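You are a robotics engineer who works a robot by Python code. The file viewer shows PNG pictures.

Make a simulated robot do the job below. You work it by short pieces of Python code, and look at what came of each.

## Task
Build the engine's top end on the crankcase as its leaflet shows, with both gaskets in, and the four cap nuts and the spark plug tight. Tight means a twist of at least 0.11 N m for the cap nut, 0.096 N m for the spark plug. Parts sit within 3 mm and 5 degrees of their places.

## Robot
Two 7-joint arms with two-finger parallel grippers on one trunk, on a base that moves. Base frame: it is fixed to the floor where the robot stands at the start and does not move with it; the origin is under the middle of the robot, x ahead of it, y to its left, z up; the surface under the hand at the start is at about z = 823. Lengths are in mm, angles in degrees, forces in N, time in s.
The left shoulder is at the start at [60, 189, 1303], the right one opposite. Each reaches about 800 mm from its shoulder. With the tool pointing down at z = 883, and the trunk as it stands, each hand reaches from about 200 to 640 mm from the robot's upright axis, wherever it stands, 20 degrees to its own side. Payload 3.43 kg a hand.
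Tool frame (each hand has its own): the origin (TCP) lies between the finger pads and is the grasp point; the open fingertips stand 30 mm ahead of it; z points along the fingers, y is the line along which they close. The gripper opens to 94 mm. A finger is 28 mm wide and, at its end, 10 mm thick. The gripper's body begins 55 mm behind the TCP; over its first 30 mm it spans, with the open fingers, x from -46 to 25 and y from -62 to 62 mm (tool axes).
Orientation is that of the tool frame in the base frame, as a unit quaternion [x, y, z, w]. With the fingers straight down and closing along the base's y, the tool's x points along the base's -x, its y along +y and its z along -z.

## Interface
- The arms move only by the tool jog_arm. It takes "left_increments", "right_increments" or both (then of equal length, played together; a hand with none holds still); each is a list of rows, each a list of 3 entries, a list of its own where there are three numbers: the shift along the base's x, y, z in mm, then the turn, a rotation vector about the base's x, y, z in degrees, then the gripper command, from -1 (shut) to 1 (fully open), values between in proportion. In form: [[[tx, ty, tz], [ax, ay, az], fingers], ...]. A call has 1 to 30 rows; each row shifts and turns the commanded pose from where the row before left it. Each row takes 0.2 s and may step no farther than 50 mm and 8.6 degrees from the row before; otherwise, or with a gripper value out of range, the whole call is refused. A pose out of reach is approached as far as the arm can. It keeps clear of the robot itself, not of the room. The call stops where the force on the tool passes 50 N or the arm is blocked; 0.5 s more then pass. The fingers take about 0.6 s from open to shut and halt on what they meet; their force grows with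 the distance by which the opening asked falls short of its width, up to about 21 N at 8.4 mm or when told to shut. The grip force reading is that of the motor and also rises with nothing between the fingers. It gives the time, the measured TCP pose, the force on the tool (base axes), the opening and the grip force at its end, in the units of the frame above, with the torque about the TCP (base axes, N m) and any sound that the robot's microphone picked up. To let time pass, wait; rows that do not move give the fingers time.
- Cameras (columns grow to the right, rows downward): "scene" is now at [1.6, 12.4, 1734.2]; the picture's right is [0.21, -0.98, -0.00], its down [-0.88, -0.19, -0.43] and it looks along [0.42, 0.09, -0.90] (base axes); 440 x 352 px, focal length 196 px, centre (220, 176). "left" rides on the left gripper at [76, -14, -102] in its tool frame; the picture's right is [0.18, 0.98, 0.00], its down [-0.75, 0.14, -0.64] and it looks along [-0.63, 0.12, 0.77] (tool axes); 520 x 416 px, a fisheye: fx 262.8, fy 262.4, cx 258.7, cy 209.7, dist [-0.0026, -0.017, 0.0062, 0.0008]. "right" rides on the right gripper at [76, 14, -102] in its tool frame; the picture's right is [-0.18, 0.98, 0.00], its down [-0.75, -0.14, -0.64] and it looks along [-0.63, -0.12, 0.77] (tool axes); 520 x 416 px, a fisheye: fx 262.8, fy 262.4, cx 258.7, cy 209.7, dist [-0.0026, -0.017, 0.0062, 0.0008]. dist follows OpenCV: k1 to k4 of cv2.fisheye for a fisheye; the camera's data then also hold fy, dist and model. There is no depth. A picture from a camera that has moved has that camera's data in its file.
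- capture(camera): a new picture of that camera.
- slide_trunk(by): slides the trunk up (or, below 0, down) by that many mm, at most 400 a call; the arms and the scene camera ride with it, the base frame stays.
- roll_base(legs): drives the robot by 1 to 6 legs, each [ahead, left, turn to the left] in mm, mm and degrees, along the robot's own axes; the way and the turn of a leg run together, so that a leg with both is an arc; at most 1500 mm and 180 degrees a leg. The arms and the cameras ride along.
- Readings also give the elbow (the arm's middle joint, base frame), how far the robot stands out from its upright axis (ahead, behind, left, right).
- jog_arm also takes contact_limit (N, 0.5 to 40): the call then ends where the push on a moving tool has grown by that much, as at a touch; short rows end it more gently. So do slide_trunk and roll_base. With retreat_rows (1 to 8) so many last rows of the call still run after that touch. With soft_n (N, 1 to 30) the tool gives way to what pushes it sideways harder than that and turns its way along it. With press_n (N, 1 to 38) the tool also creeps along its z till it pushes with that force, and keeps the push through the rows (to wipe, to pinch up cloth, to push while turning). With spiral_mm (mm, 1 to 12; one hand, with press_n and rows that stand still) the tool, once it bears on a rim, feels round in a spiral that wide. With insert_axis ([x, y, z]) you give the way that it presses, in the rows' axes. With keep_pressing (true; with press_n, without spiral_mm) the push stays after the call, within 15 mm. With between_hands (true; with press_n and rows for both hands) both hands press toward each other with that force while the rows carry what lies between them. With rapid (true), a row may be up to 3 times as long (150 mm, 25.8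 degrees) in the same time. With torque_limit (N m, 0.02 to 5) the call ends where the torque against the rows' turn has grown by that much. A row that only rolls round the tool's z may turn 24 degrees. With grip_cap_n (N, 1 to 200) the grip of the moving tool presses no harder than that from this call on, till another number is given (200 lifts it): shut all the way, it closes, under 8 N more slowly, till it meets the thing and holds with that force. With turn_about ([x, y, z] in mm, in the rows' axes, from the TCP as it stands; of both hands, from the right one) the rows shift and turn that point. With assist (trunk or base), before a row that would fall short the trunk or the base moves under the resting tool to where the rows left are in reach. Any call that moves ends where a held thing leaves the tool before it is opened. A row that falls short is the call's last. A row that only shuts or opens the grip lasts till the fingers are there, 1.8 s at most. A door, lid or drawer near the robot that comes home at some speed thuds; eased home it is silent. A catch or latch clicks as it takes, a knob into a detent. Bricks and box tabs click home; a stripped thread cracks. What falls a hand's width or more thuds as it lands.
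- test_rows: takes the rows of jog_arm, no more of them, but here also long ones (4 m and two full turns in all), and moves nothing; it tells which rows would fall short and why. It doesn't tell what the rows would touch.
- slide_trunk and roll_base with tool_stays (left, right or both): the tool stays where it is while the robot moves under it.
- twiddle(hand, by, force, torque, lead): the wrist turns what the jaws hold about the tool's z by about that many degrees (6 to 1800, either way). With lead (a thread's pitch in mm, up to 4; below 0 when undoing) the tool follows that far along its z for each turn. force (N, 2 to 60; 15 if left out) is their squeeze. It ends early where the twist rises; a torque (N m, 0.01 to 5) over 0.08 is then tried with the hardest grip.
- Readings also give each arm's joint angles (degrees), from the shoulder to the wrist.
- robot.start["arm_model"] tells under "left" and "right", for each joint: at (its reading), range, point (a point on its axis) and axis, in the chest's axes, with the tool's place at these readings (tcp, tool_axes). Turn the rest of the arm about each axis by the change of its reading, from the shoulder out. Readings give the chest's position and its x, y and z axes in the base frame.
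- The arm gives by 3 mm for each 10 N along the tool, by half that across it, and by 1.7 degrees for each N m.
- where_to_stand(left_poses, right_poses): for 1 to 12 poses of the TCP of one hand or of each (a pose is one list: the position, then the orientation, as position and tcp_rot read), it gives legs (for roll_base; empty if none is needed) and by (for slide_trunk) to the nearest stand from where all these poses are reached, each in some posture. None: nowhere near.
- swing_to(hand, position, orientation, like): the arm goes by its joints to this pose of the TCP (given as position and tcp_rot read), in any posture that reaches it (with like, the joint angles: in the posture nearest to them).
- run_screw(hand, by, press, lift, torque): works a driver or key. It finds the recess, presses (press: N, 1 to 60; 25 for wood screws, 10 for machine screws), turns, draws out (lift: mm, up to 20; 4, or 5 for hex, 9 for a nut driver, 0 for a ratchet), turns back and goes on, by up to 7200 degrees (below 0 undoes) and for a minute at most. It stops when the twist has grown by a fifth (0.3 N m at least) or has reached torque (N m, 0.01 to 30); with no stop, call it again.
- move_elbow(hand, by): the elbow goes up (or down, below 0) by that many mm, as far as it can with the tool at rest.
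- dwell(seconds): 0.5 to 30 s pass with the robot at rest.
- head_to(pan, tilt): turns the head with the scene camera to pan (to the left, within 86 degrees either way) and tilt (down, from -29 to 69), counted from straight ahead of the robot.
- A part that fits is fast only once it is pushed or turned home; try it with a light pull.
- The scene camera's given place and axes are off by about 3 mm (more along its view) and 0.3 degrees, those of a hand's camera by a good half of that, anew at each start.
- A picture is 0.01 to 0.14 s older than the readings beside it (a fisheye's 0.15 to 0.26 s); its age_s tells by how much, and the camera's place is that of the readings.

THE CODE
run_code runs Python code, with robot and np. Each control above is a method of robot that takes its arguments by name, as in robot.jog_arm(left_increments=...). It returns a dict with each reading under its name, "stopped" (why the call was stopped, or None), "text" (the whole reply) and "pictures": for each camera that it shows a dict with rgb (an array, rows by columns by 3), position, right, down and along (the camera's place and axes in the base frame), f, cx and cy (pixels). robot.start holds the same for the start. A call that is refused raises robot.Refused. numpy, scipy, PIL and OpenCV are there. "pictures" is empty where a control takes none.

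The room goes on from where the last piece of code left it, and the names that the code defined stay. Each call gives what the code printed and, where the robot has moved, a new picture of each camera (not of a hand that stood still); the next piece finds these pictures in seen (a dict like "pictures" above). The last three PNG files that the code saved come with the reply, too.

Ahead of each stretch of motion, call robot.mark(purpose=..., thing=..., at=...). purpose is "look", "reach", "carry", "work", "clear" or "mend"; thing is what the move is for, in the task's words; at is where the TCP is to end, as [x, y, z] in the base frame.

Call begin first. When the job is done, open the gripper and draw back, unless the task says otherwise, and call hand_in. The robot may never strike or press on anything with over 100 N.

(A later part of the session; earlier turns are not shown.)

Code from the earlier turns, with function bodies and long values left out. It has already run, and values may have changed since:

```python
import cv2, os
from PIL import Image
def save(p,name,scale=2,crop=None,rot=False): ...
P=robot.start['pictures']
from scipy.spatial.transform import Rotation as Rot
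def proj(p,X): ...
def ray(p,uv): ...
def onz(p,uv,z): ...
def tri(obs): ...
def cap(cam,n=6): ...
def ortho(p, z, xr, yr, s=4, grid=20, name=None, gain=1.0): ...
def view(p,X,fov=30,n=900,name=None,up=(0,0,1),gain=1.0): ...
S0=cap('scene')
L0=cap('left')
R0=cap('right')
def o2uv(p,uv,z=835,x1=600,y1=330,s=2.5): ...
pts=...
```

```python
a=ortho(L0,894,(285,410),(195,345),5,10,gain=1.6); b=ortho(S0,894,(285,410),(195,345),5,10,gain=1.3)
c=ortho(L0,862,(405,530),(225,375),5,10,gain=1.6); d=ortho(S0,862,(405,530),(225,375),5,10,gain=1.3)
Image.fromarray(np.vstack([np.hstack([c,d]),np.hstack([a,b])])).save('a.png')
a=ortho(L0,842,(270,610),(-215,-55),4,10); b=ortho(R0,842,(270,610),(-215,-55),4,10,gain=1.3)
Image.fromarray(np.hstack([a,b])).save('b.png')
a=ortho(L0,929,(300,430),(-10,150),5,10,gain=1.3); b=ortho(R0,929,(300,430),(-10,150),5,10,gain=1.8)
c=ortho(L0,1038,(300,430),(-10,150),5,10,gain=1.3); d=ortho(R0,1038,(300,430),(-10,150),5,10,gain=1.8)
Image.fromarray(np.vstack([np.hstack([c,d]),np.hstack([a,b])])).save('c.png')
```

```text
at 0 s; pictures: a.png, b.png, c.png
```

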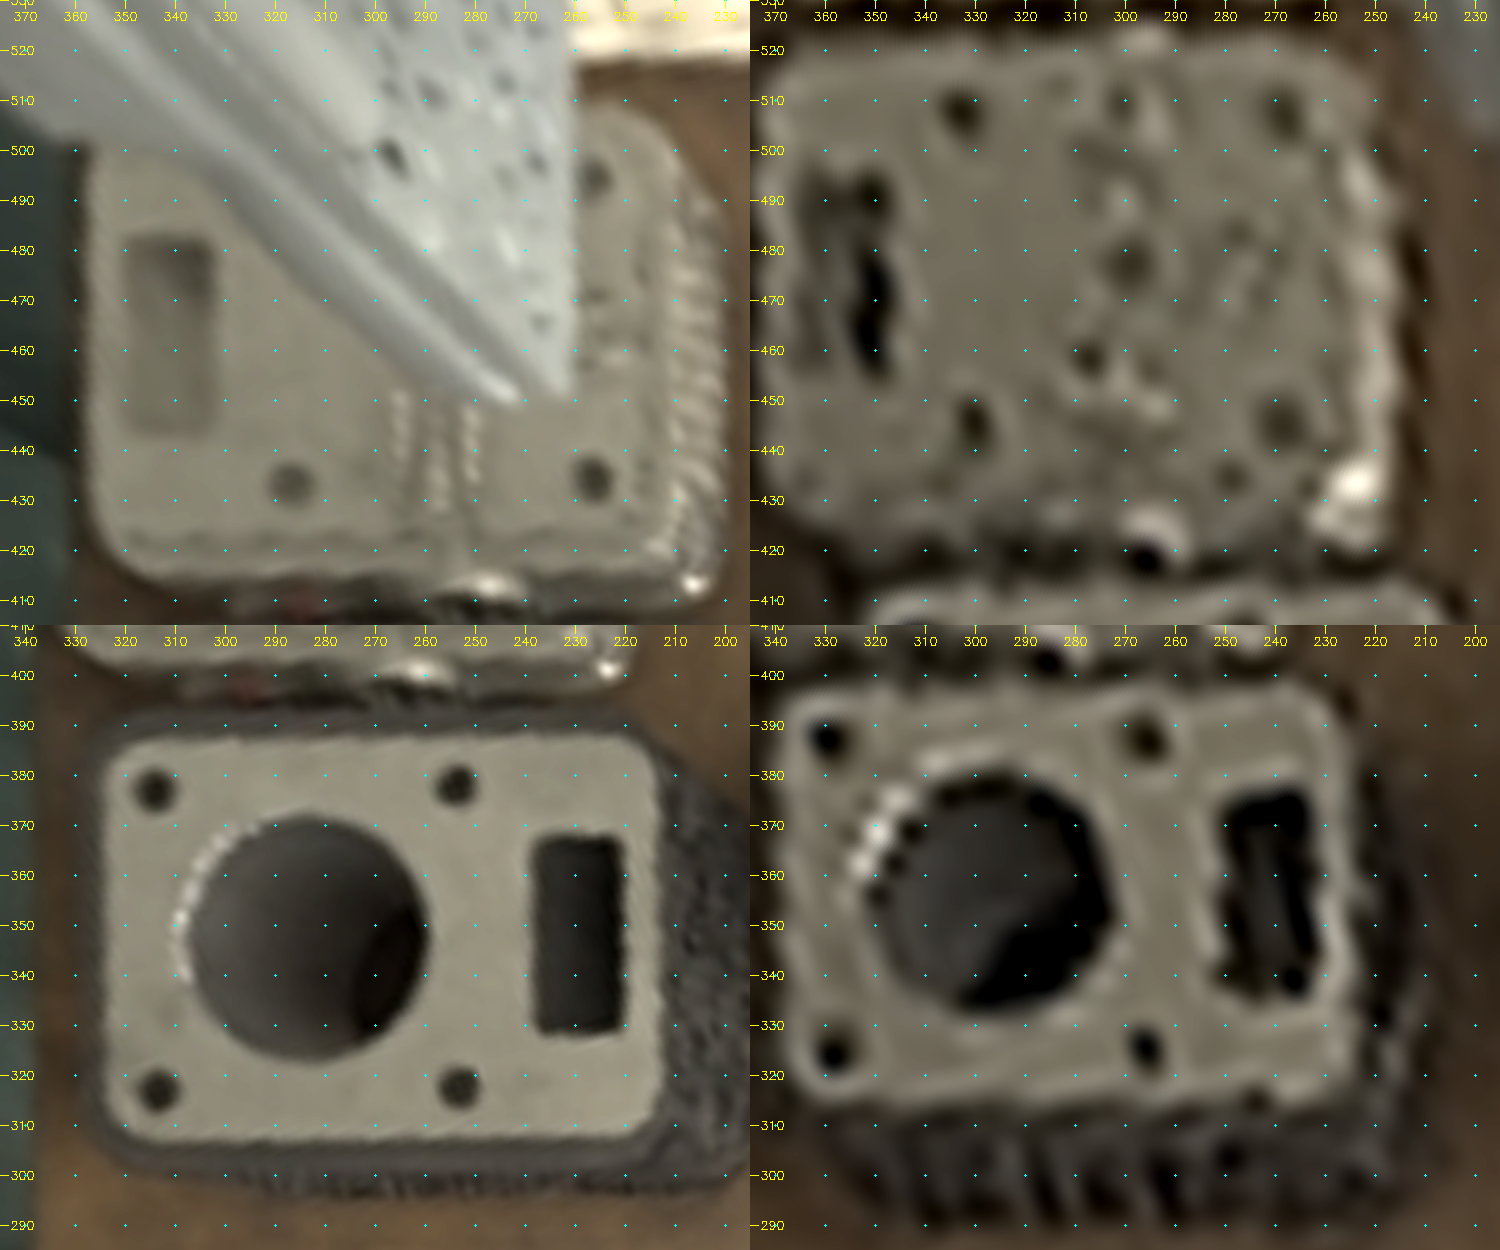

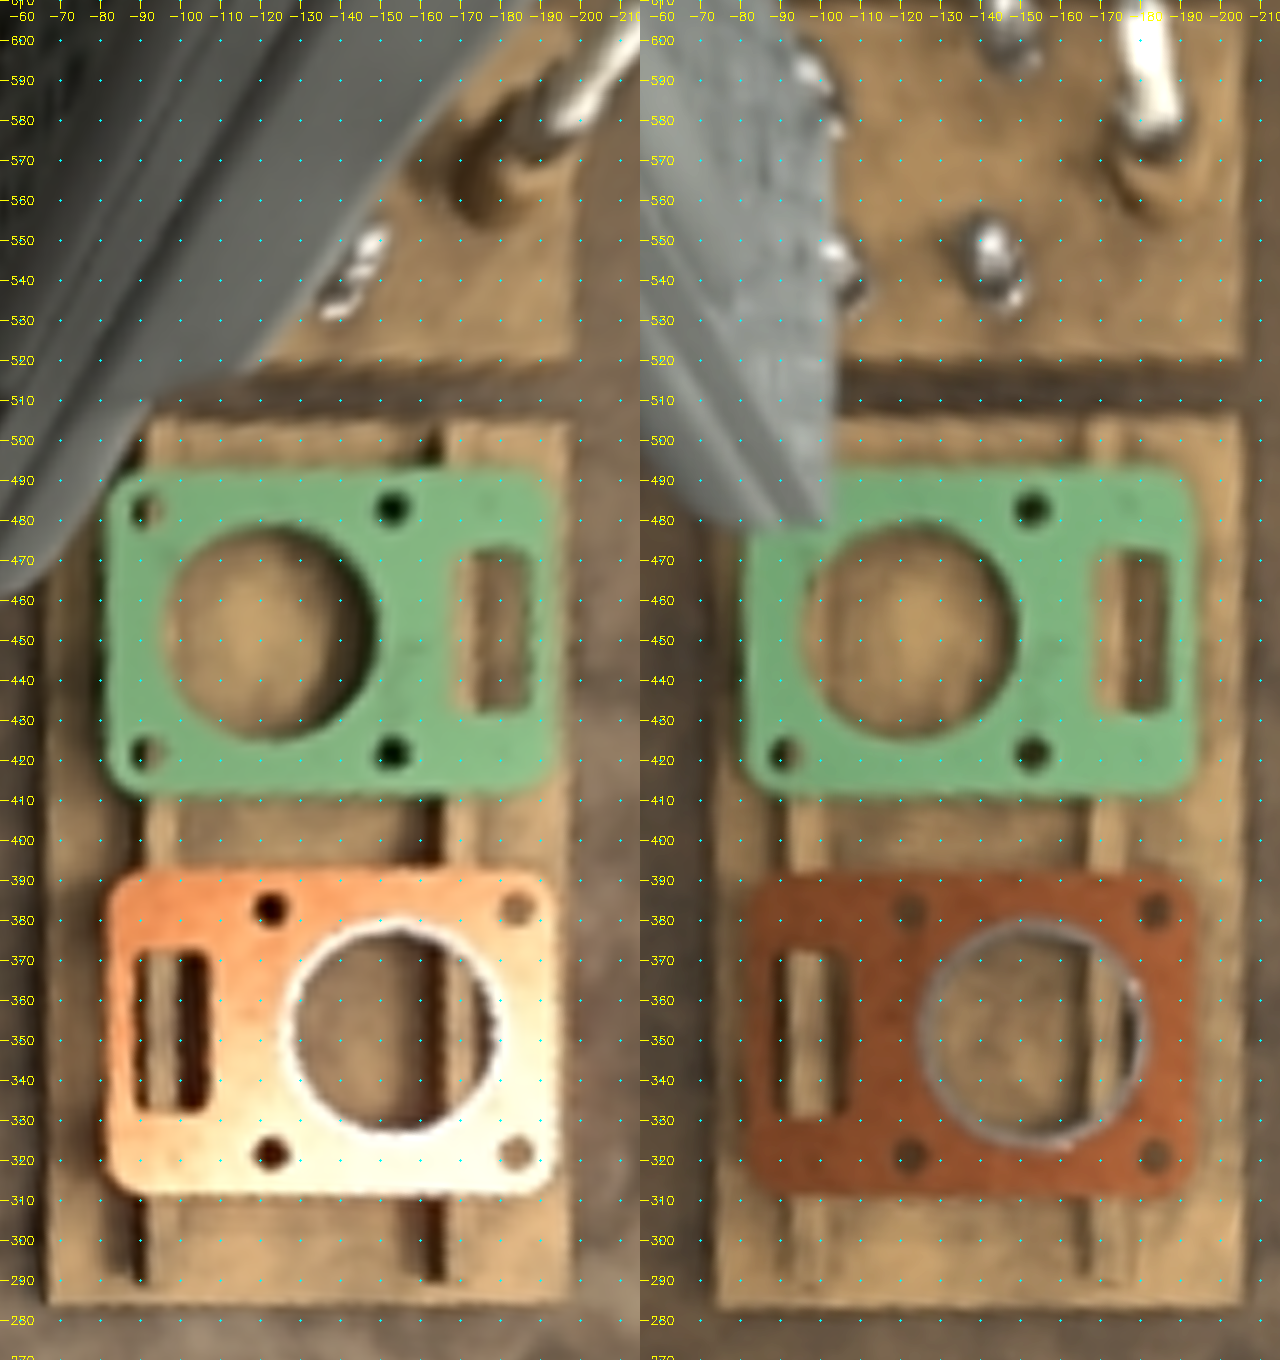

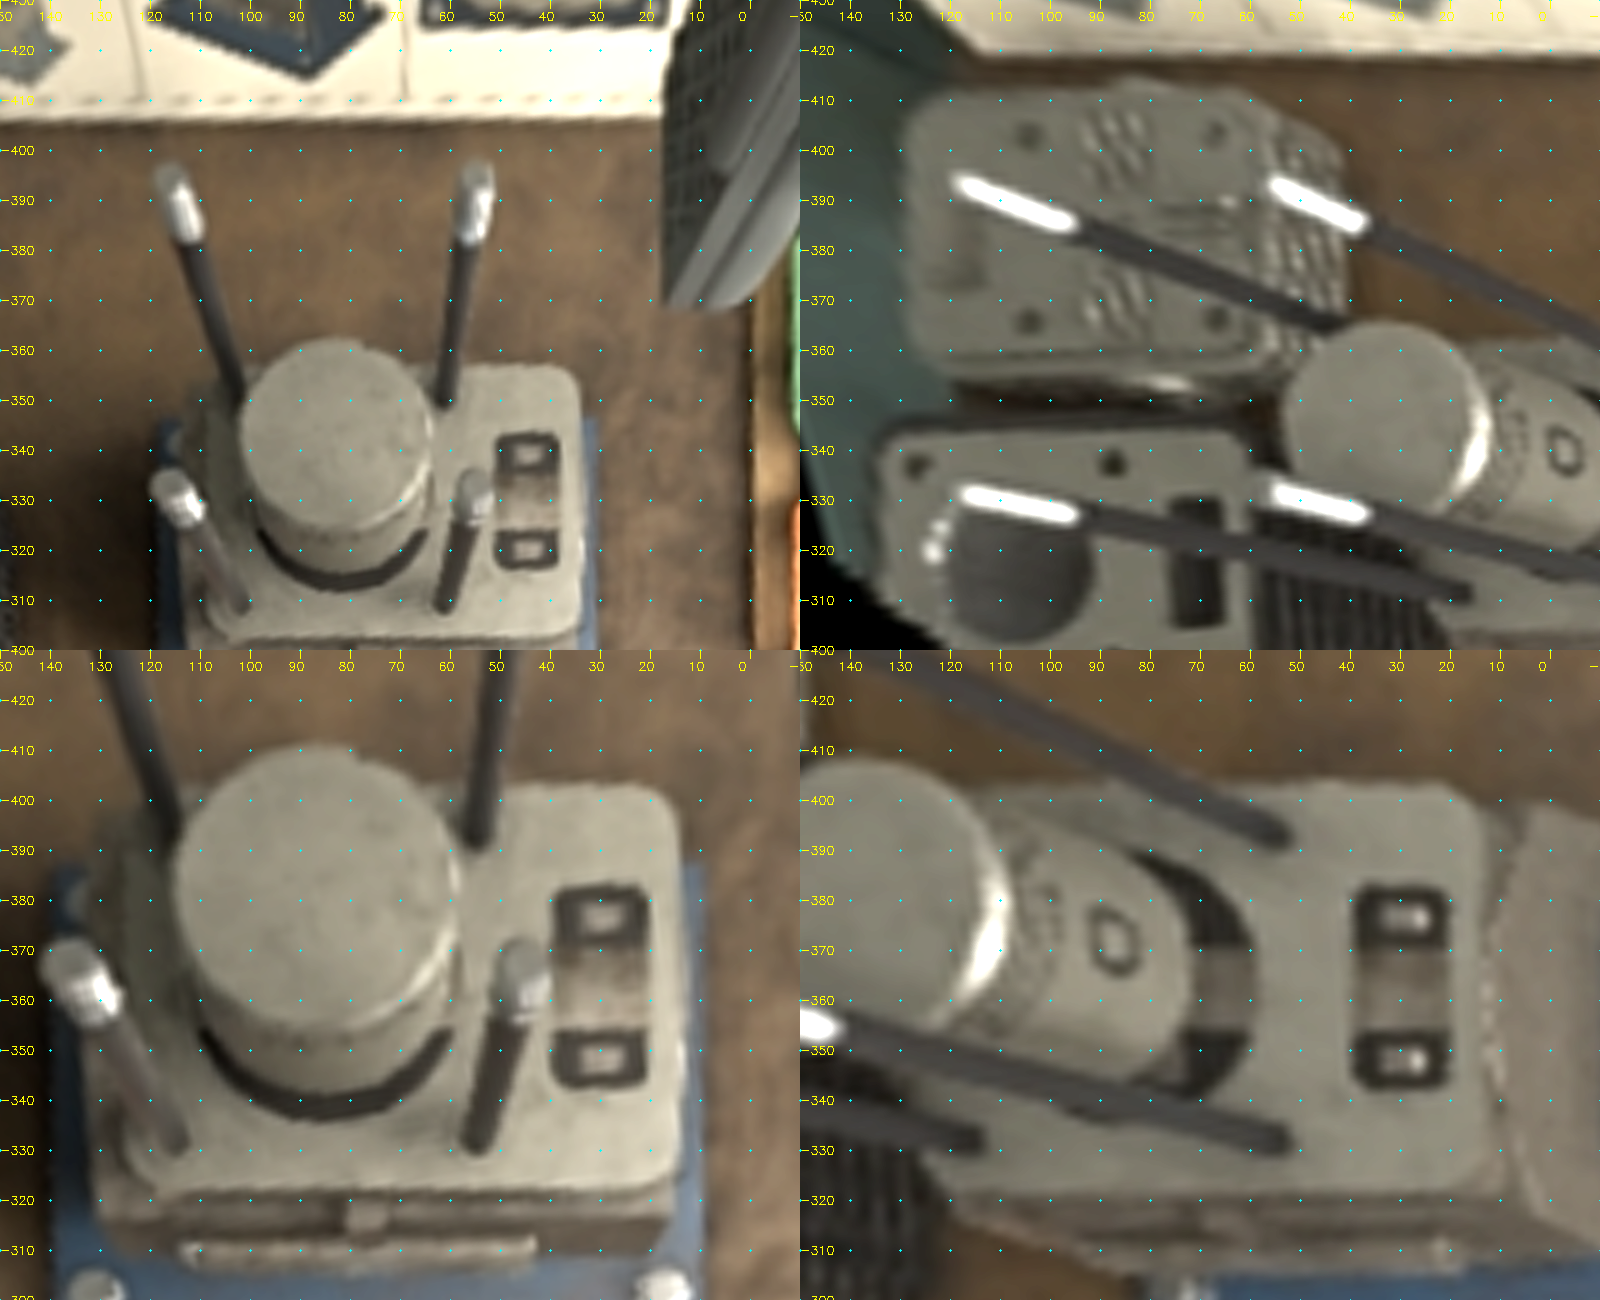

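```python
from scipy.interpolate import PchipInterpolator
ST=dict(robot.start); LOG=[]
RD=Rot.from_quat([0,1,0,0])
def Rz(psi): return Rot.from_euler('z',psi,degrees=True)*RD
def pose(h): return np.array(ST[h+'_position'],float),Rot.from_quat(ST[h+'_tcp_rot'])
def yaw_of(R):
    x=R.as_matrix()[:,0]; return np.degrees(np.arctan2(-x[1],-x[0]))
def upd(r,show=True):
    for k,v in r.items():
        if k not in('pictures',): ST[k]=v
    LOG.append({k:v for k,v in r.items() if k!='pictures'})
    if show: brief(r)
    return r
def brief(r,hs=('left','right')):
    print('t',r.get('time_s'),'stopped:',r.get('stopped'))
    for h in hs:
        if h+'_position' in r:
            R=Rot.from_quat(r[h+'_tcp_rot']); z=R.as_matrix()[:,2]
            print(' ',h,r[h+'_position'],'yaw %.1f'%yaw_of(R),'lean',np.degrees(z[:2]).round(2),'F',r[h+'_wrist_force'],'T',r[h+'_ft_torque'],'gap',r[h+'_finger_gap'],'gf',r[h+'_finger_force'])
G={'left':1.0,'right':1.0}
def g_of(gap): return float(np.clip(gap/47-1,-1,1))
def plan(h,wps,n=None,vmax=42,wmax=8.2,ease=True):
    """wps: list of (pos,yaw,gripcmd or None); smooth path through them"""
    p0,R0=pose(h); y0=yaw_of(R0); tilt0=(R0*Rz(y0).inv()).as_rotvec()
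    K=[np.r_[p0,y0,G[h]]]
    for p,y,g in wps: K.append(np.r_[p,K[-1][3] if y is None else y,K[-1][4] if g is None else g])
    K=np.array(K); seg=np.maximum(np.maximum(np.linalg.norm(np.diff(K[:,:3],axis=0),axis=1)/vmax,np.abs(np.diff(K[:,3]))/wmax),1e-3)
    s=np.r_[0,np.cumsum(seg)]; f=PchipInterpolator(s/s[-1],K)
    m=n or max(1,int(np.ceil(s[-1])))
    while True:
        t=np.linspace(0,1,m+1)
        if ease and m>2:
            w=np.ones(m); w[0]=.5; w[-1]=.35
            if m>4: w[-2]=.75
            t=np.r_[0,np.cumsum(w)]/w.sum()
        Q=f(t); Rs=[Rot.from_rotvec(tilt0*(1-tt))*Rz(q[3]) for q,tt in zip(Q,t)]
        rows=[[list(map(float,Q[i+1,:3]-Q[i,:3])),list(map(float,np.degrees((Rs[i+1]*Rs[i].inv()).as_rotvec()))),float(np.clip(Q[i+1,4],-1,1))] for i in range(m)]
        if max(np.linalg.norm(r[0]) for r in rows)<=min(49.5,vmax*1.17) and max(np.linalg.norm(r[1]) for r in rows)<=8.55: return rows
        m+=1
def both(lw,rw,**k):
    n=max(len(plan('left',lw,**k)),len(plan('right',rw,**k)))
    while True:
        a,b=plan('left',lw,n,**k),plan('right',rw,n,**k)
        if len(a)==len(b): return a,b
        n=max(len(a),len(b))
def jog(l=None,r=None,show=True,**k):
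    a={}
    if l: a['left_increments']=l
    if r: a['right_increments']=r
    res=robot.jog_arm(**a,**k)
    if l: G['left']=l[-1][2]
    if r: G['right']=r[-1][2]
    return upd(res,show)
def shot(h,n=6):
    p=cap(h,n); p['tcp']=np.array(ST[h+'_position'],float); p['R']=Rot.from_quat(ST[h+'_tcp_rot']); p['hand']=h; return p
for p,h in((L0,'left'),(R0,'right')):
    p['tcp'],p['R']=pose(h); p['hand']=h
l,r=both([([345,200,1130],-50,1),([350,268,1020],-90,1)],[([452,-134,945],90,g_of(90))])
print(len(l)); t=robot.test_rows(left_increments=l,right_increments=r); print(t['text'])
```

```text
12
every row is in reach
at 0 s; pictures: scene
```

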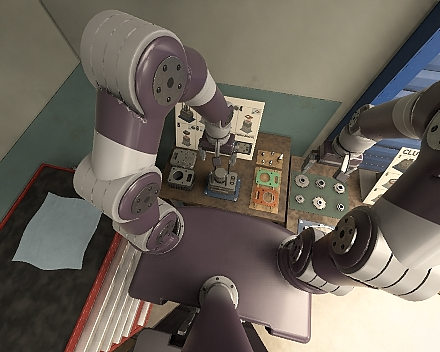

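```python
robot.mark(purpose='reach',thing='base gasket',at=[452,-134,945])
res=jog(l,r); print(res['text'])
L1=shot('left');R1=shot('right')
ortho(R1,842,(300,620),(-215,-55),4,10,name='a.png')
ortho(L1,890,(280,530),(190,370),5,10,name='b.png',gain=1.2)
```

```text
t 4.0 stopped: None
  left [345.9, 269.3, 1019.4] yaw -89.8 lean [0. 0.] F [-1.7, -0.3, 0.1] T [-0.03, 0.03, -0.03] gap 93.9 gf 0.1
  right [450.3, -134.5, 944.0] yaw 90.0 lean [-0.08  0.08] F [0.1, -0.5, -0.3] T [-0.04, -0.02, 0.01] gap 90.3 gf 0.0
time_s: 4.0
left_position: [345.9, 269.3, 1019.4]
left_tcp_rot: [0.706, 0.709, 0.0, 0.0]
left_wrist_force: [-1.7, -0.3, 0.1]
left_ft_torque: [-0.03, 0.03, -0.03]
left_finger_gap: 93.9
left_finger_force: 0.1
left_joint angles: [15.7, 27.8, 33.1, 112.4, 1.2, 6.6, -106.7]
left_elbow: [280.5, 250.8, 1490.4]
right_position: [450.3, -134.5, 944.0]
right_tcp_rot: [-0.707, 0.707, 0.001, 0.0]
right_wrist_force: [0.1, -0.5, -0.3]
right_ft_torque: [-0.04, -0.02, 0.01]
right_finger_gap: 90.3
right_finger_force: 0.0
right_joint angles: [-7.9, 52.0, 25.1, 87.9, 0.3, 14.9, -82.3]
right_elbow: [346.3, -148.1, 1397.6]
left joints allow a turn about the tool's z of: [60.0, -280.0]
right joints allow a turn about the tool's z of: [250.0, -90.0]
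trunk travel left (down, up): [-875.0, 115.0]
robot x, y, heading: [-4.3, -0.4, 0.1]
stands out: [510.0, 230.0, 373.0, 262.0]
chest position: [1.9, 1.4, 1302.3]
chest axes: [[1.0, 0.0, -0.0019], [0.0, 1.0, -0.0004], [0.0019, 0.0004, 1.0]]
head pan, tilt: [12.3, 64.4]
at 4 s; pictures: scene, right, left, a.png, b.png
```

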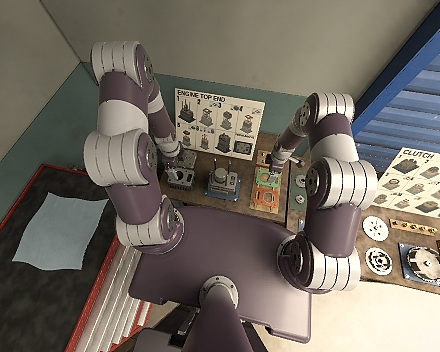

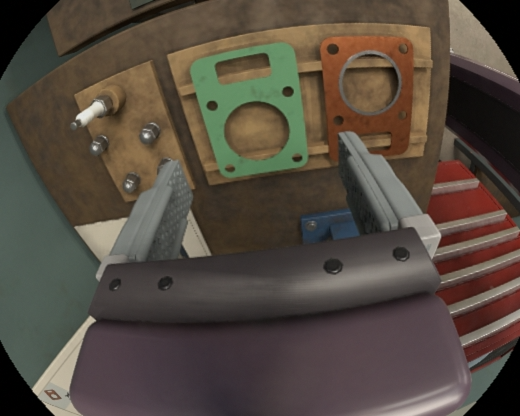

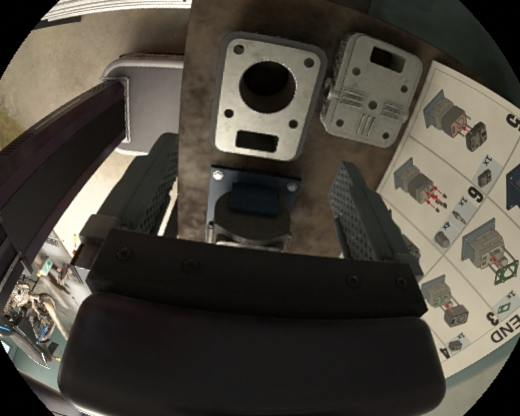

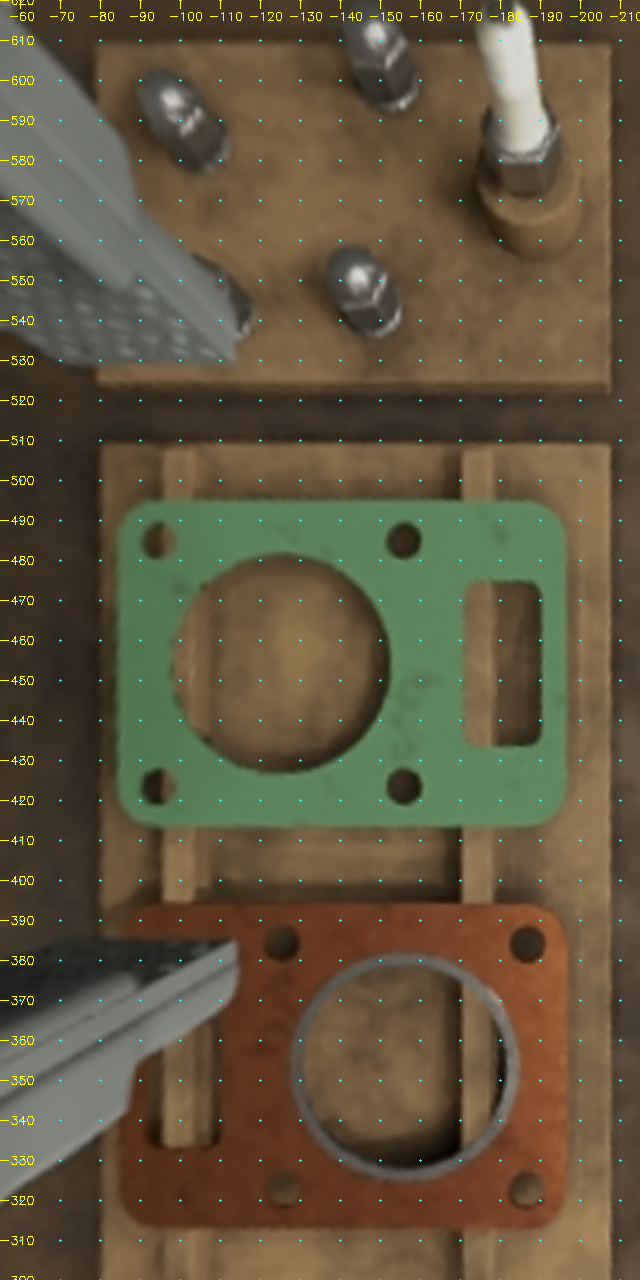

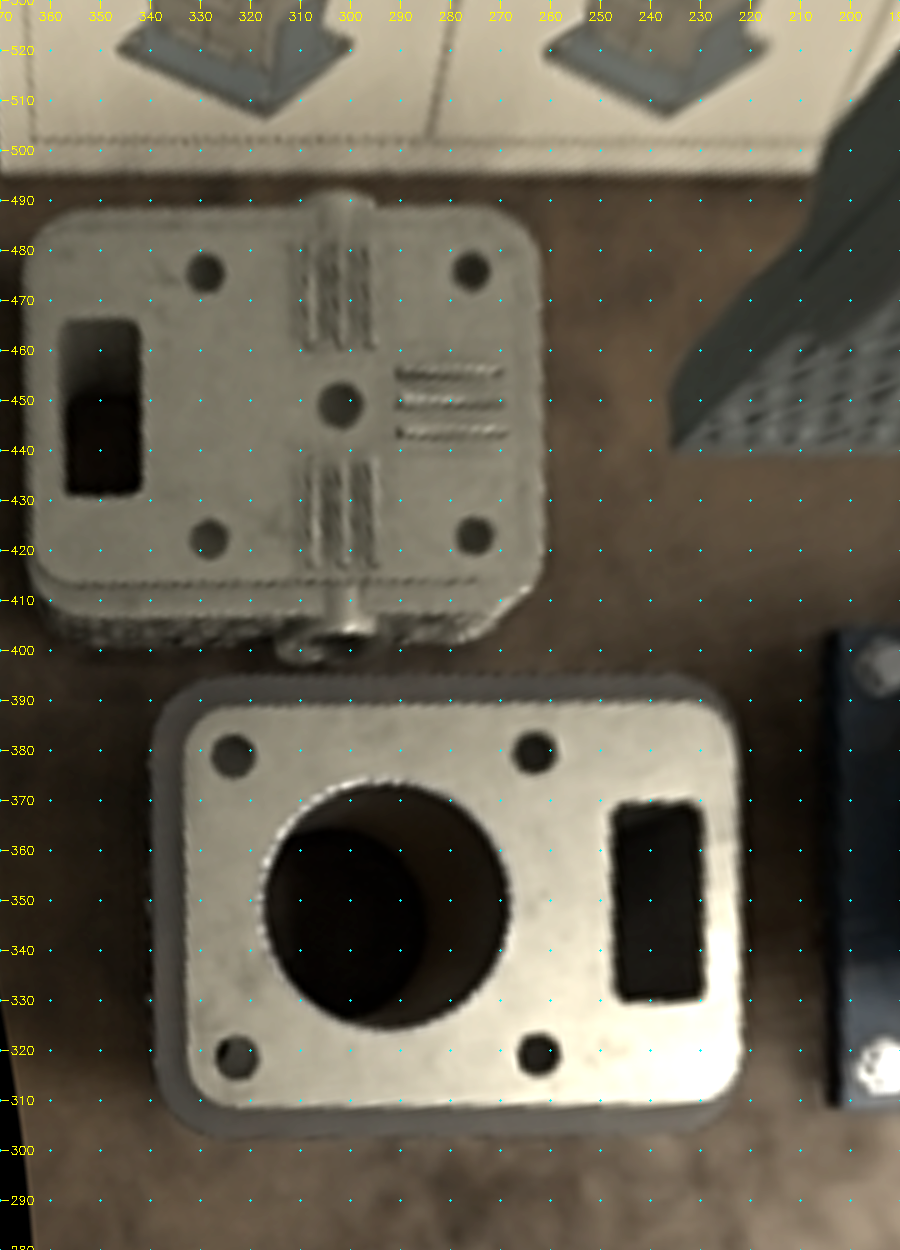

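```python
from scipy.optimize import least_squares, minimize
from scipy.ndimage import map_coordinates, gaussian_filter
def samp(img,uv):
    return np.stack([map_coordinates(img[...,c],[uv[...,1],uv[...,0]],order=3,mode='nearest',prefilter=False) for c in range(3)],-1)
def fitcirc(p,c,z,r,sr=2.5,fixr=False,ang=None):
    img=p['rgb'].astype(float); th=np.radians(np.arange(0,360,7.5) if ang is None else ang); U=np.stack([np.cos(th),np.sin(th),0*th],-1)
    px=np.linalg.norm(np.r_[c[:2],z]-p['position'])/p['f']; d=0.5*px
    def sc(q):
        C=np.array([q[0],q[1],z]); rr=r if fixr else q[2]
        a=samp(img,proj(p,C+U*(rr+d))); b=samp(img,proj(p,C+U*(rr-d)))
        return -np.mean(np.sqrt(np.linalg.norm(a-b,axis=-1)+1e-3))
    best=min(((sc([c[0]+i,c[1]+j,r]),i,j) for i in np.arange(-sr,sr+.01,.5) for j in np.arange(-sr,sr+.01,.5)))
    x0=np.array([c[0]+best[1],c[1]+best[2],r])
    o=minimize(sc,x0,method='Nelder-Mead',options=dict(xatol=.01,fatol=1e-4,initial_simplex=np.vstack([x0,x0+np.eye(3)*.3])))
    return o.x,proj(p,[o.x[0],o.x[1],z])
OBS=[]  # (pic, object, local idx, uv)
def addholes(p,obj,z,cs,r=4.2,sr=2):
    for k,c in cs.items():
        q,uv=fitcirc(p,c,z,r,sr); OBS.append((p,obj,k,uv)); print(obj,k,q.round(2),end=' | ')
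    print()
addholes(L0,'green',842,{'FL':(482.5,-92),'FR':(482.7,-153),'NL':(421.5,-92),'NR':(421.5,-153)},sr=1)
addholes(R0,'green',842,{'FR':(482.7,-153),'NL':(421.5,-91.5),'NR':(421.5,-153)},sr=1)
addholes(R1,'green',842,{'FL':(484.8,-94.7),'FR':(484.8,-156),'NL':(423.4,-94.5),'NR':(423.4,-156)},sr=1)
addholes(L0,'orange',842,{'FL':(382.5,-122.7),'FR':(382.5,-184),'NL':(321.5,-122.7),'NR':(321.5,-184)},sr=1)
addholes(R0,'orange',842,{'FL':(382.5,-122.7),'FR':(382.5,-183.5),'NL':(321.5,-122.7),'NR':(321.5,-183.5)},sr=1)
addholes(R1,'orange',842,{'FL':(384.3,-125.5),'FR':(384,-186.8),'NL':(322.7,-125.7),'NR':(322.7,-186.5)},sr=1)
addholes(L0,'cyl',894,{'FL':(377,314),'FR':(377.7,253.5),'NL':(317,313.5),'NR':(317.5,253.3)},sr=1)
addholes(L1,'cyl',890,{'FL':(378.8,323.3),'FR':(379.5,263),'NL':(318.5,322.5),'NR':(319,262.3)},sr=1)
addholes(R0,'cyl',894,{'FR':(377.5,253.5),'NR':(317.5,253.7)},sr=2)
addholes(L0,'head',862,{'FR':(494.5,256.5),'NL':(433,317),'NR':(434,256.5)},sr=1)
addholes(L1,'head',890,{'FL':(475.3,329),'FR':(475.8,275.8),'NL':(422.3,328.3),'NR':(422.8,275)},r=3.7,sr=1)
addholes(R0,'head',862.8,{'FR':(495.5,256.4),'NR':(434.1,256.4)},sr=2)
def camtool(p):
    R=p['R']; return R.inv().apply(p['position']-p['tcp']),R.inv().apply(np.array([p['right'],p['down'],p['along']]))
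for p in (L0,L1,R0,R1): print(*[np.round(a,3).tolist() for a in camtool(p)])
```

```text
green FL [481.85 -89.83   2.49] | green FR [ 482.91 -152.97    3.68] | green NL [421.65 -89.66   2.58] | green NR [ 421.7  -153.09    3.79] | 
green FR [ 482.68 -152.81    3.97] | green NL [421.36 -90.16   3.22] | green NR [ 421.56 -153.02    4.04] | 
green FL [484.79 -94.51   4.3 ] | green FR [ 484.85 -155.85    4.43] | green NL [423.32 -94.33   4.35] | green NR [ 423.4  -155.95    4.48] | 
orange FL [ 382.72 -122.61    4.01] | orange FR [ 382.68 -184.18    4.2 ] | orange NL [ 321.63 -122.76    3.95] | orange NR [ 321.71 -184.09    4.21] | 
orange FL [ 382.17 -122.64    4.22] | orange FR [ 382.27 -183.67    4.14] | orange NL [ 321.09 -122.59    4.22] | orange NR [ 320.82 -183.7     4.17] | 
orange FL [ 384.08 -125.46    4.45] | orange FR [ 383.95 -186.78    4.58] | orange NL [ 323.09 -125.73    4.05] | orange NR [ 323.14 -186.5     4.15] | 
cyl FL [376.84 313.98   3.88] | cyl FR [377.81 253.72   3.74] | cyl NL [316.74 313.22   3.84] | cyl NR [317.44 253.15   3.97] | 
cyl FL [378.79 323.4    4.4 ] | cyl FR [379.48 263.08   4.27] | cyl NL [318.46 322.65   4.41] | cyl NR [319.12 262.34   4.3 ] | 
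cyl FR [377.93 254.66   3.71] | cyl NR [317.55 253.02   3.67] | 
head FR [494.29 256.43   3.61] | head NL [433.22 316.8    4.14] | head NR [434.09 256.25   3.85] | 
head FL [475.35 328.94   3.79] | head FR [475.78 275.78   3.65] | head NL [422.14 328.21   3.86] | head NR [422.81 275.14   3.75] | 
head FR [495.68 257.3    3.97] | head NR [434.76 256.95   3.78] | 
[77.505, -14.7, -102.445] [[0.185, 0.983, 0.0], [-0.753, 0.142, -0.643], [-0.632, 0.119, 0.766]]
[75.959, -13.678, -101.7] [[0.184, 0.983, 0.002], [-0.752, 0.143, -0.644], [-0.633, 0.117, 0.765]]
[76.629, 13.747, -100.747] [[-0.181, 0.984, -0.002], [-0.753, -0.14, -0.642], [-0.632, -0.114, 0.766]]
[75.853, 14.247, -103.787] [[-0.184, 0.983, 0.001], [-0.754, -0.14, -0.642], [-0.631, -0.119, 0.767]]
at 4 s; pictures: none, as the robot has not moved
```

```python
LOC={'FL':(1,1),'FR':(1,-1),'NL':(-1,1),'NR':(-1,-1),'C':(0,0)}
CAL={'left':np.zeros(6),'right':np.zeros(6)}
def corr(p,c=None,e=None):
    c=CAL[p['hand']] if c is None else c
    R=p['R']; q=dict(p); dR=Rot.from_rotvec(R.apply(np.radians(c[3:])))
    q['position']=p['position']+R.apply(c[:3])
    if e is not None:
        q['position']=q['position']+e[:3]; dR=Rot.from_rotvec(np.radians(e[3:]))*dR
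    for k in('right','down','along'): q[k]=dR.apply(p[k])
    return q
def objpt(o,k,pitch):
    a=np.radians(o[3]); l=np.array(LOC[k])*pitch/2
    return np.array([o[0]+l[0]*np.cos(a)-l[1]*np.sin(a),o[1]+l[0]*np.sin(a)+l[1]*np.cos(a),o[2]])
OBJ={'green':[452,-122,842,0],'orange':[352,-153,842,0],'cyl':[348,288,888,0],'head':[464,290,858,0]}
def bundle(sp=0.4,sa=0.08,verbose=True):
    global PITCH,PERR
    names=list(OBJ); pics=[]
    for p,*_ in OBS:
        if not any(p is q for q in pics): pics.append(p)
    idx={id(p):i for i,p in enumerate(pics)}; no=len(names)
    def un(x): return {'left':x[:6],'right':x[6:12]},x[12],{n:x[13+4*i:17+4*i] for i,n in enumerate(names)},x[13+4*no:].reshape(-1,6)
    def f(x):
        c,pt,ob,E=un(x); Q=[corr(p,c[p['hand']],E[i]) for i,p in enumerate(pics)]
        r=[(proj(Q[idx[id(p)]],objpt(ob[o],k,pt))-uv)/0.2 for p,o,k,uv in OBS]
        return np.r_[np.concatenate(r),x[:12]/np.tile([1.5]*3+[.2]*3,2),(E/np.array([sp]*3+[sa]*3)).ravel()]
    x0=np.r_[CAL['left'],CAL['right'],61,np.concatenate([OBJ[n] for n in names]),np.zeros(6*len(pics))]
    s=least_squares(f,x0,loss='soft_l1',f_scale=2); c,PITCH,ob,E=un(s.x)
    sd=np.sqrt(np.diag(np.linalg.inv(s.jac.T@s.jac))); sc,sp_,so,_=un(sd)
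    CAL.update(c); OBJ.update(ob); PERR={id(p):E[i] for i,p in enumerate(pics)}
    if verbose:
        print('cost',s.cost,'rms px',np.sqrt(np.mean(s.fun[:2*len(OBS)]**2))*.2,'pitch',round(PITCH,2),round(sp_,2))
        for h in c: print(h,c[h].round(2),sc[h].round(2))
        for n in names: print(n,ob[n].round(2),so[n].round(2))
        print(E.round(2))
bundle()
```

```text
cost 29.826484512558764 rms px 0.17479727809336612 pitch 61.92 0.18
left [ 0.05  0.23 -1.64 -0.23 -0.11  0.08] [0.9  0.86 1.35 0.12 0.13 0.12]
right [-1.68 -1.15  1.64 -0.04  0.02 -0.  ] [0.97 0.85 1.35 0.12 0.13 0.12]
green [ 4.5503e+02 -1.2253e+02  8.3779e+02  2.0000e-02] [0.64 0.6  1.55 0.17]
orange [ 3.5352e+02 -1.5396e+02  8.3811e+02 -4.0000e-02] [0.61 0.64 1.51 0.16]
cyl [3.5062e+02 2.9097e+02 8.8623e+02 5.7000e-01] [0.67 0.71 1.62 0.17]
head [4.6986e+02 2.9396e+02 8.5437e+02 5.7000e-01] [0.74 0.78 1.72 0.2 ]
[[-0.04  0.   -0.13  0.    0.    0.01]
 [ 0.01 -0.06  0.1  -0.04 -0.01 -0.03]
 [ 0.02  0.09 -0.21 -0.01  0.05  0.03]
 [ 0.01 -0.04  0.24 -0.02 -0.03 -0.02]]
at 4 s; pictures: none, as the robot has not moved
```

```python
NOM={'left':np.array([76,-14,-102.]),'right':np.array([76,14,-102.])}
def tcp_cam(p): return p['position']-p['R'].apply(NOM[p['hand']])
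def toolcam(p,c=None):
    q=corr(p,c); Ri=p['R'].inv(); t=dict(q); t['position']=Ri.apply(q['position']-tcp_cam(p))
    for k in('right','down','along'): t[k]=Ri.apply(q[k])
    return t
ims=[]
for p in (R1,R0,L0):
    ims.append(ortho(toolcam(p),30,(-25,25),(-70,70),9,5,gain=1.2))
Image.fromarray(np.vstack(ims)).save('a.png')
view(L1,[440,290,850],30,1000,'b.png',up=(0,-1,0),gain=1.3)
S1=cap('scene',10); view(S1,[580,150,930],32,1100,'c.png');
```

```text
at 4 s; pictures: a.png, b.png, c.png
```

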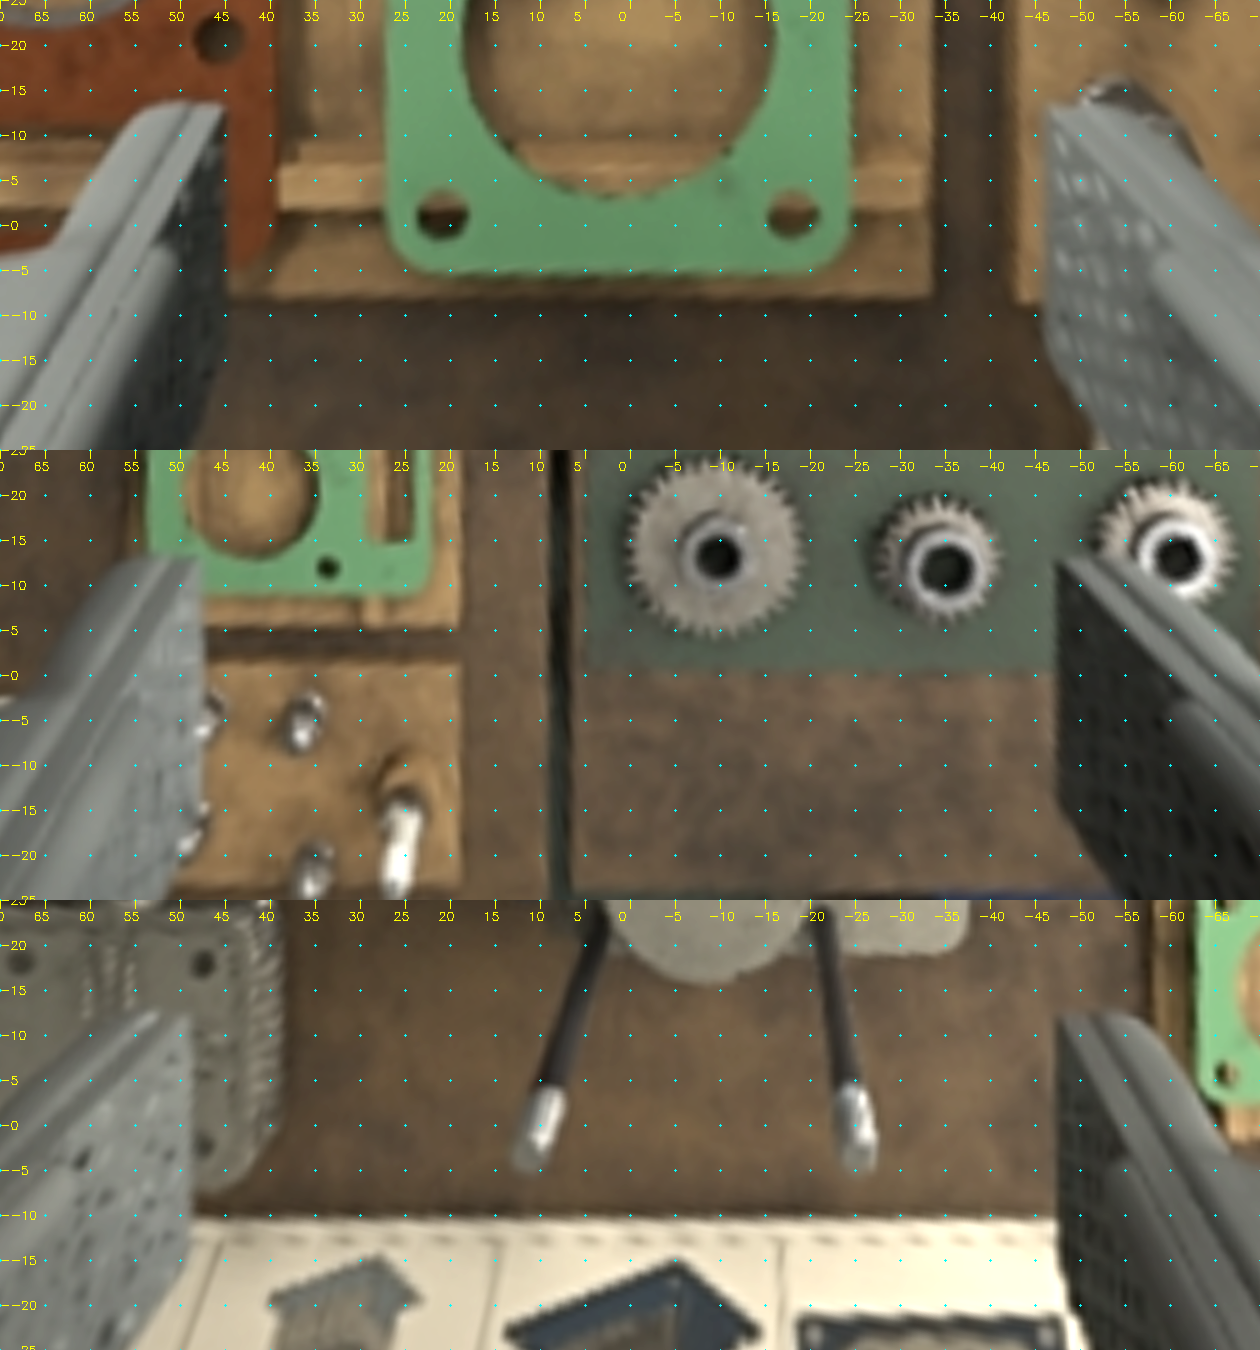

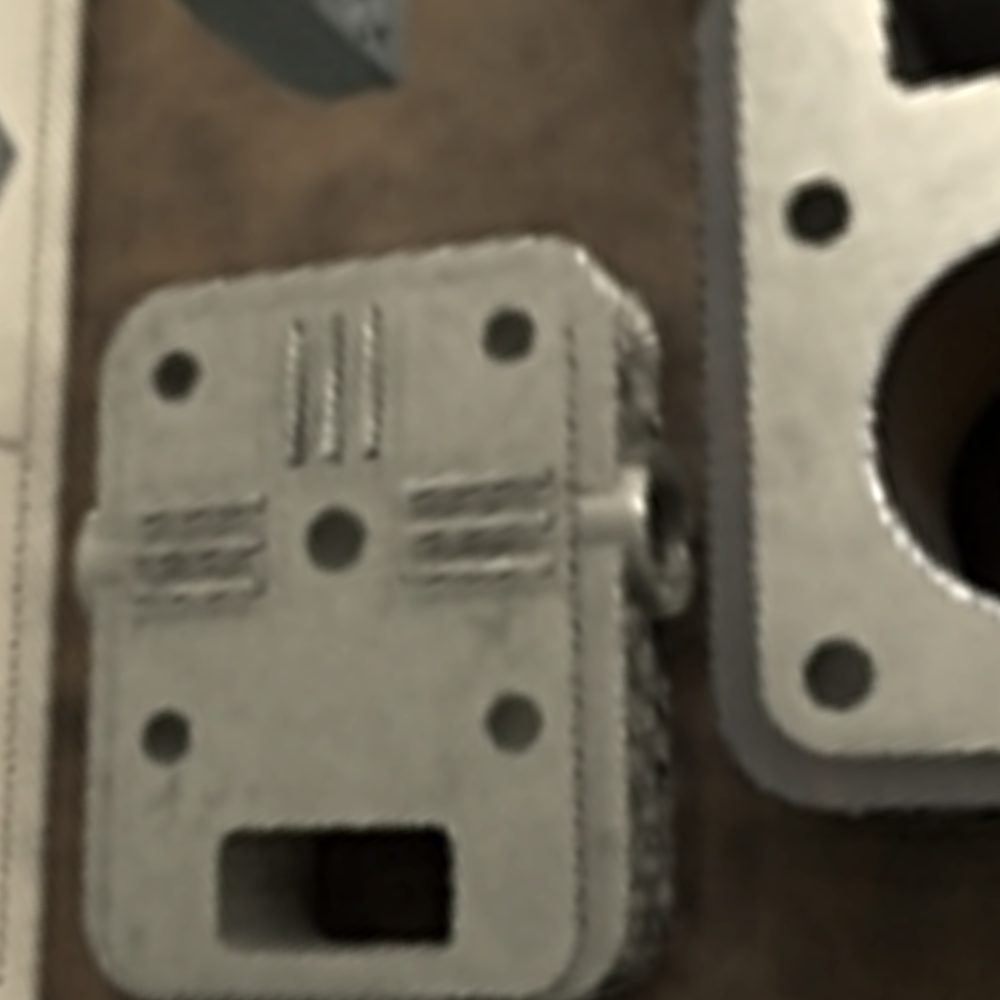

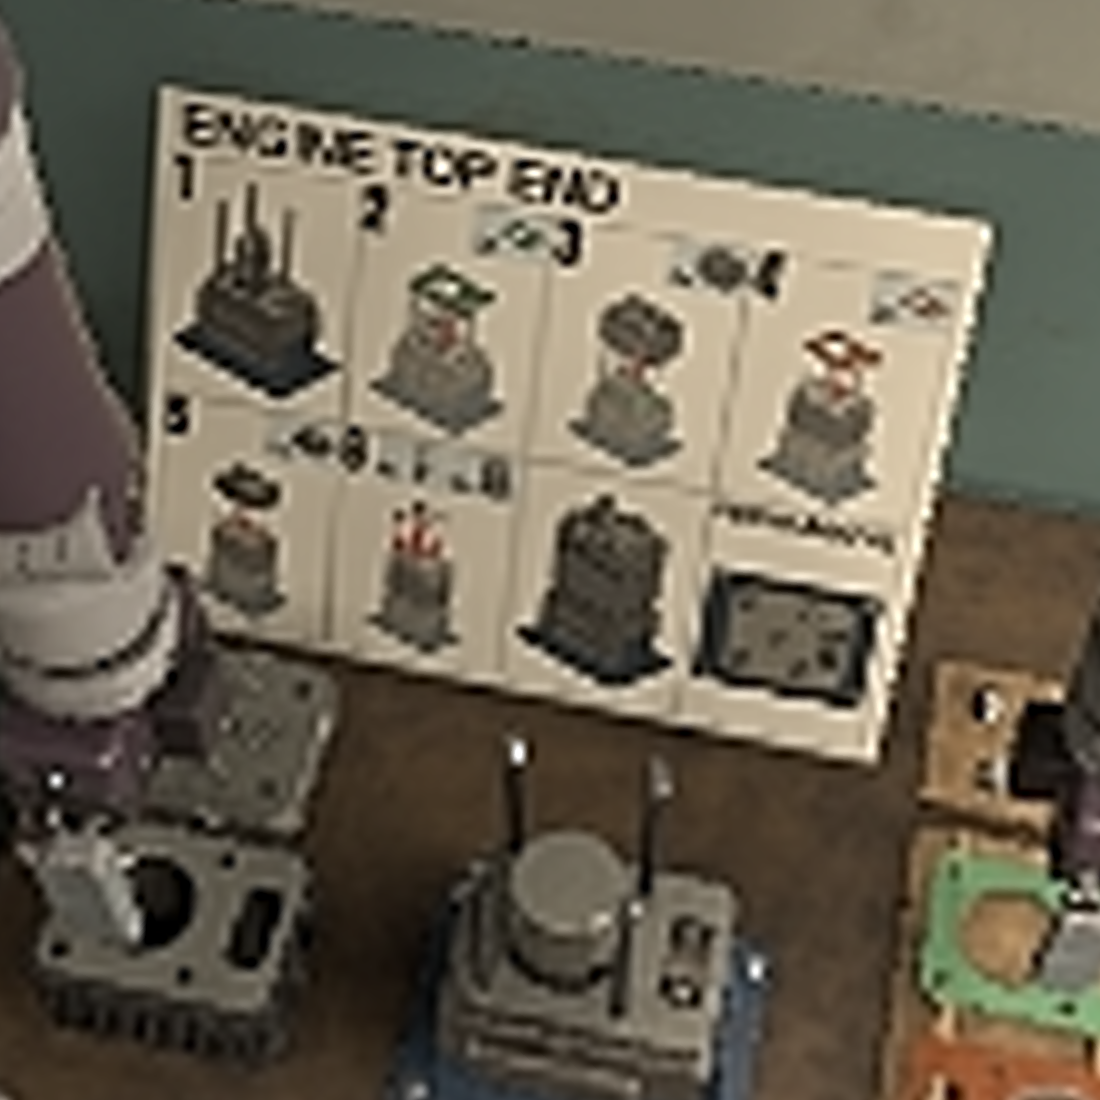

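```python
CP={}
def refresh(h,res=None):
    p=res['pictures'][h] if res and h in res.get('pictures',{}) else robot.capture(camera=h)['pictures'][h]
    CP[h]=p['position']-Rot.from_quat(ST[h+'_tcp_rot']).apply(NOM[h]); return CP[h]
def pose(h): return refresh(h).copy(),Rot.from_quat(ST[h+'_tcp_rot'])
def mv(h,wps,n=None,vmax=42,wmax=8.2,ease=True,extra=None,**k):
    rows=plan(h,wps,n,vmax,wmax,ease)+(extra or [])
    res=jog(rows if h=='left' else None,rows if h=='right' else None,show=False,**k)
    brief(res,(h,)); print('   cam-tcp',refresh(h).round(2),'rows',len(rows))
    for line in res['text'].split('\n'):
        if not line.startswith(('left','right','time_s','trunk travel','robot x','stands out','chest','head pan')): print('   >>',line)
    return res
Z=[0.,0.,0.]
def grip(h,gap,n=1,**k):
    g=-1. if gap is None else g_of(gap); rows=[[Z,Z,g]]*n
    res=jog(rows if h=='left' else None,rows if h=='right' else None,show=False,**k); brief(res,(h,)); return res
print(pose('right')[0],pose('left')[0])
robot.mark(purpose='reach',thing='base gasket',at=[455,-133,861])
mv('right',[([455,-133,878],90,None)],vmax=25)
R2=shot('right')
ortho(corr(R2),838,(380,520),(-215,-65),6,10,name='a.png');
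```

```text
[ 450.05579059 -134.35579059  945.78789846] [ 346.22213418  269.26004693 1019.1       ]
t 5.3 stopped: None
  right [455.0, -132.8, 875.6] yaw 90.0 lean [-0.08  0.08] F [-0.7, 1.2, 0.1] T [0.0, 0.01, -0.01] gap 90.3 gf 0.2
   cam-tcp [ 455.16 -132.86  876.19] rows 4
at 5 s; pictures: scene, right, a.png
```

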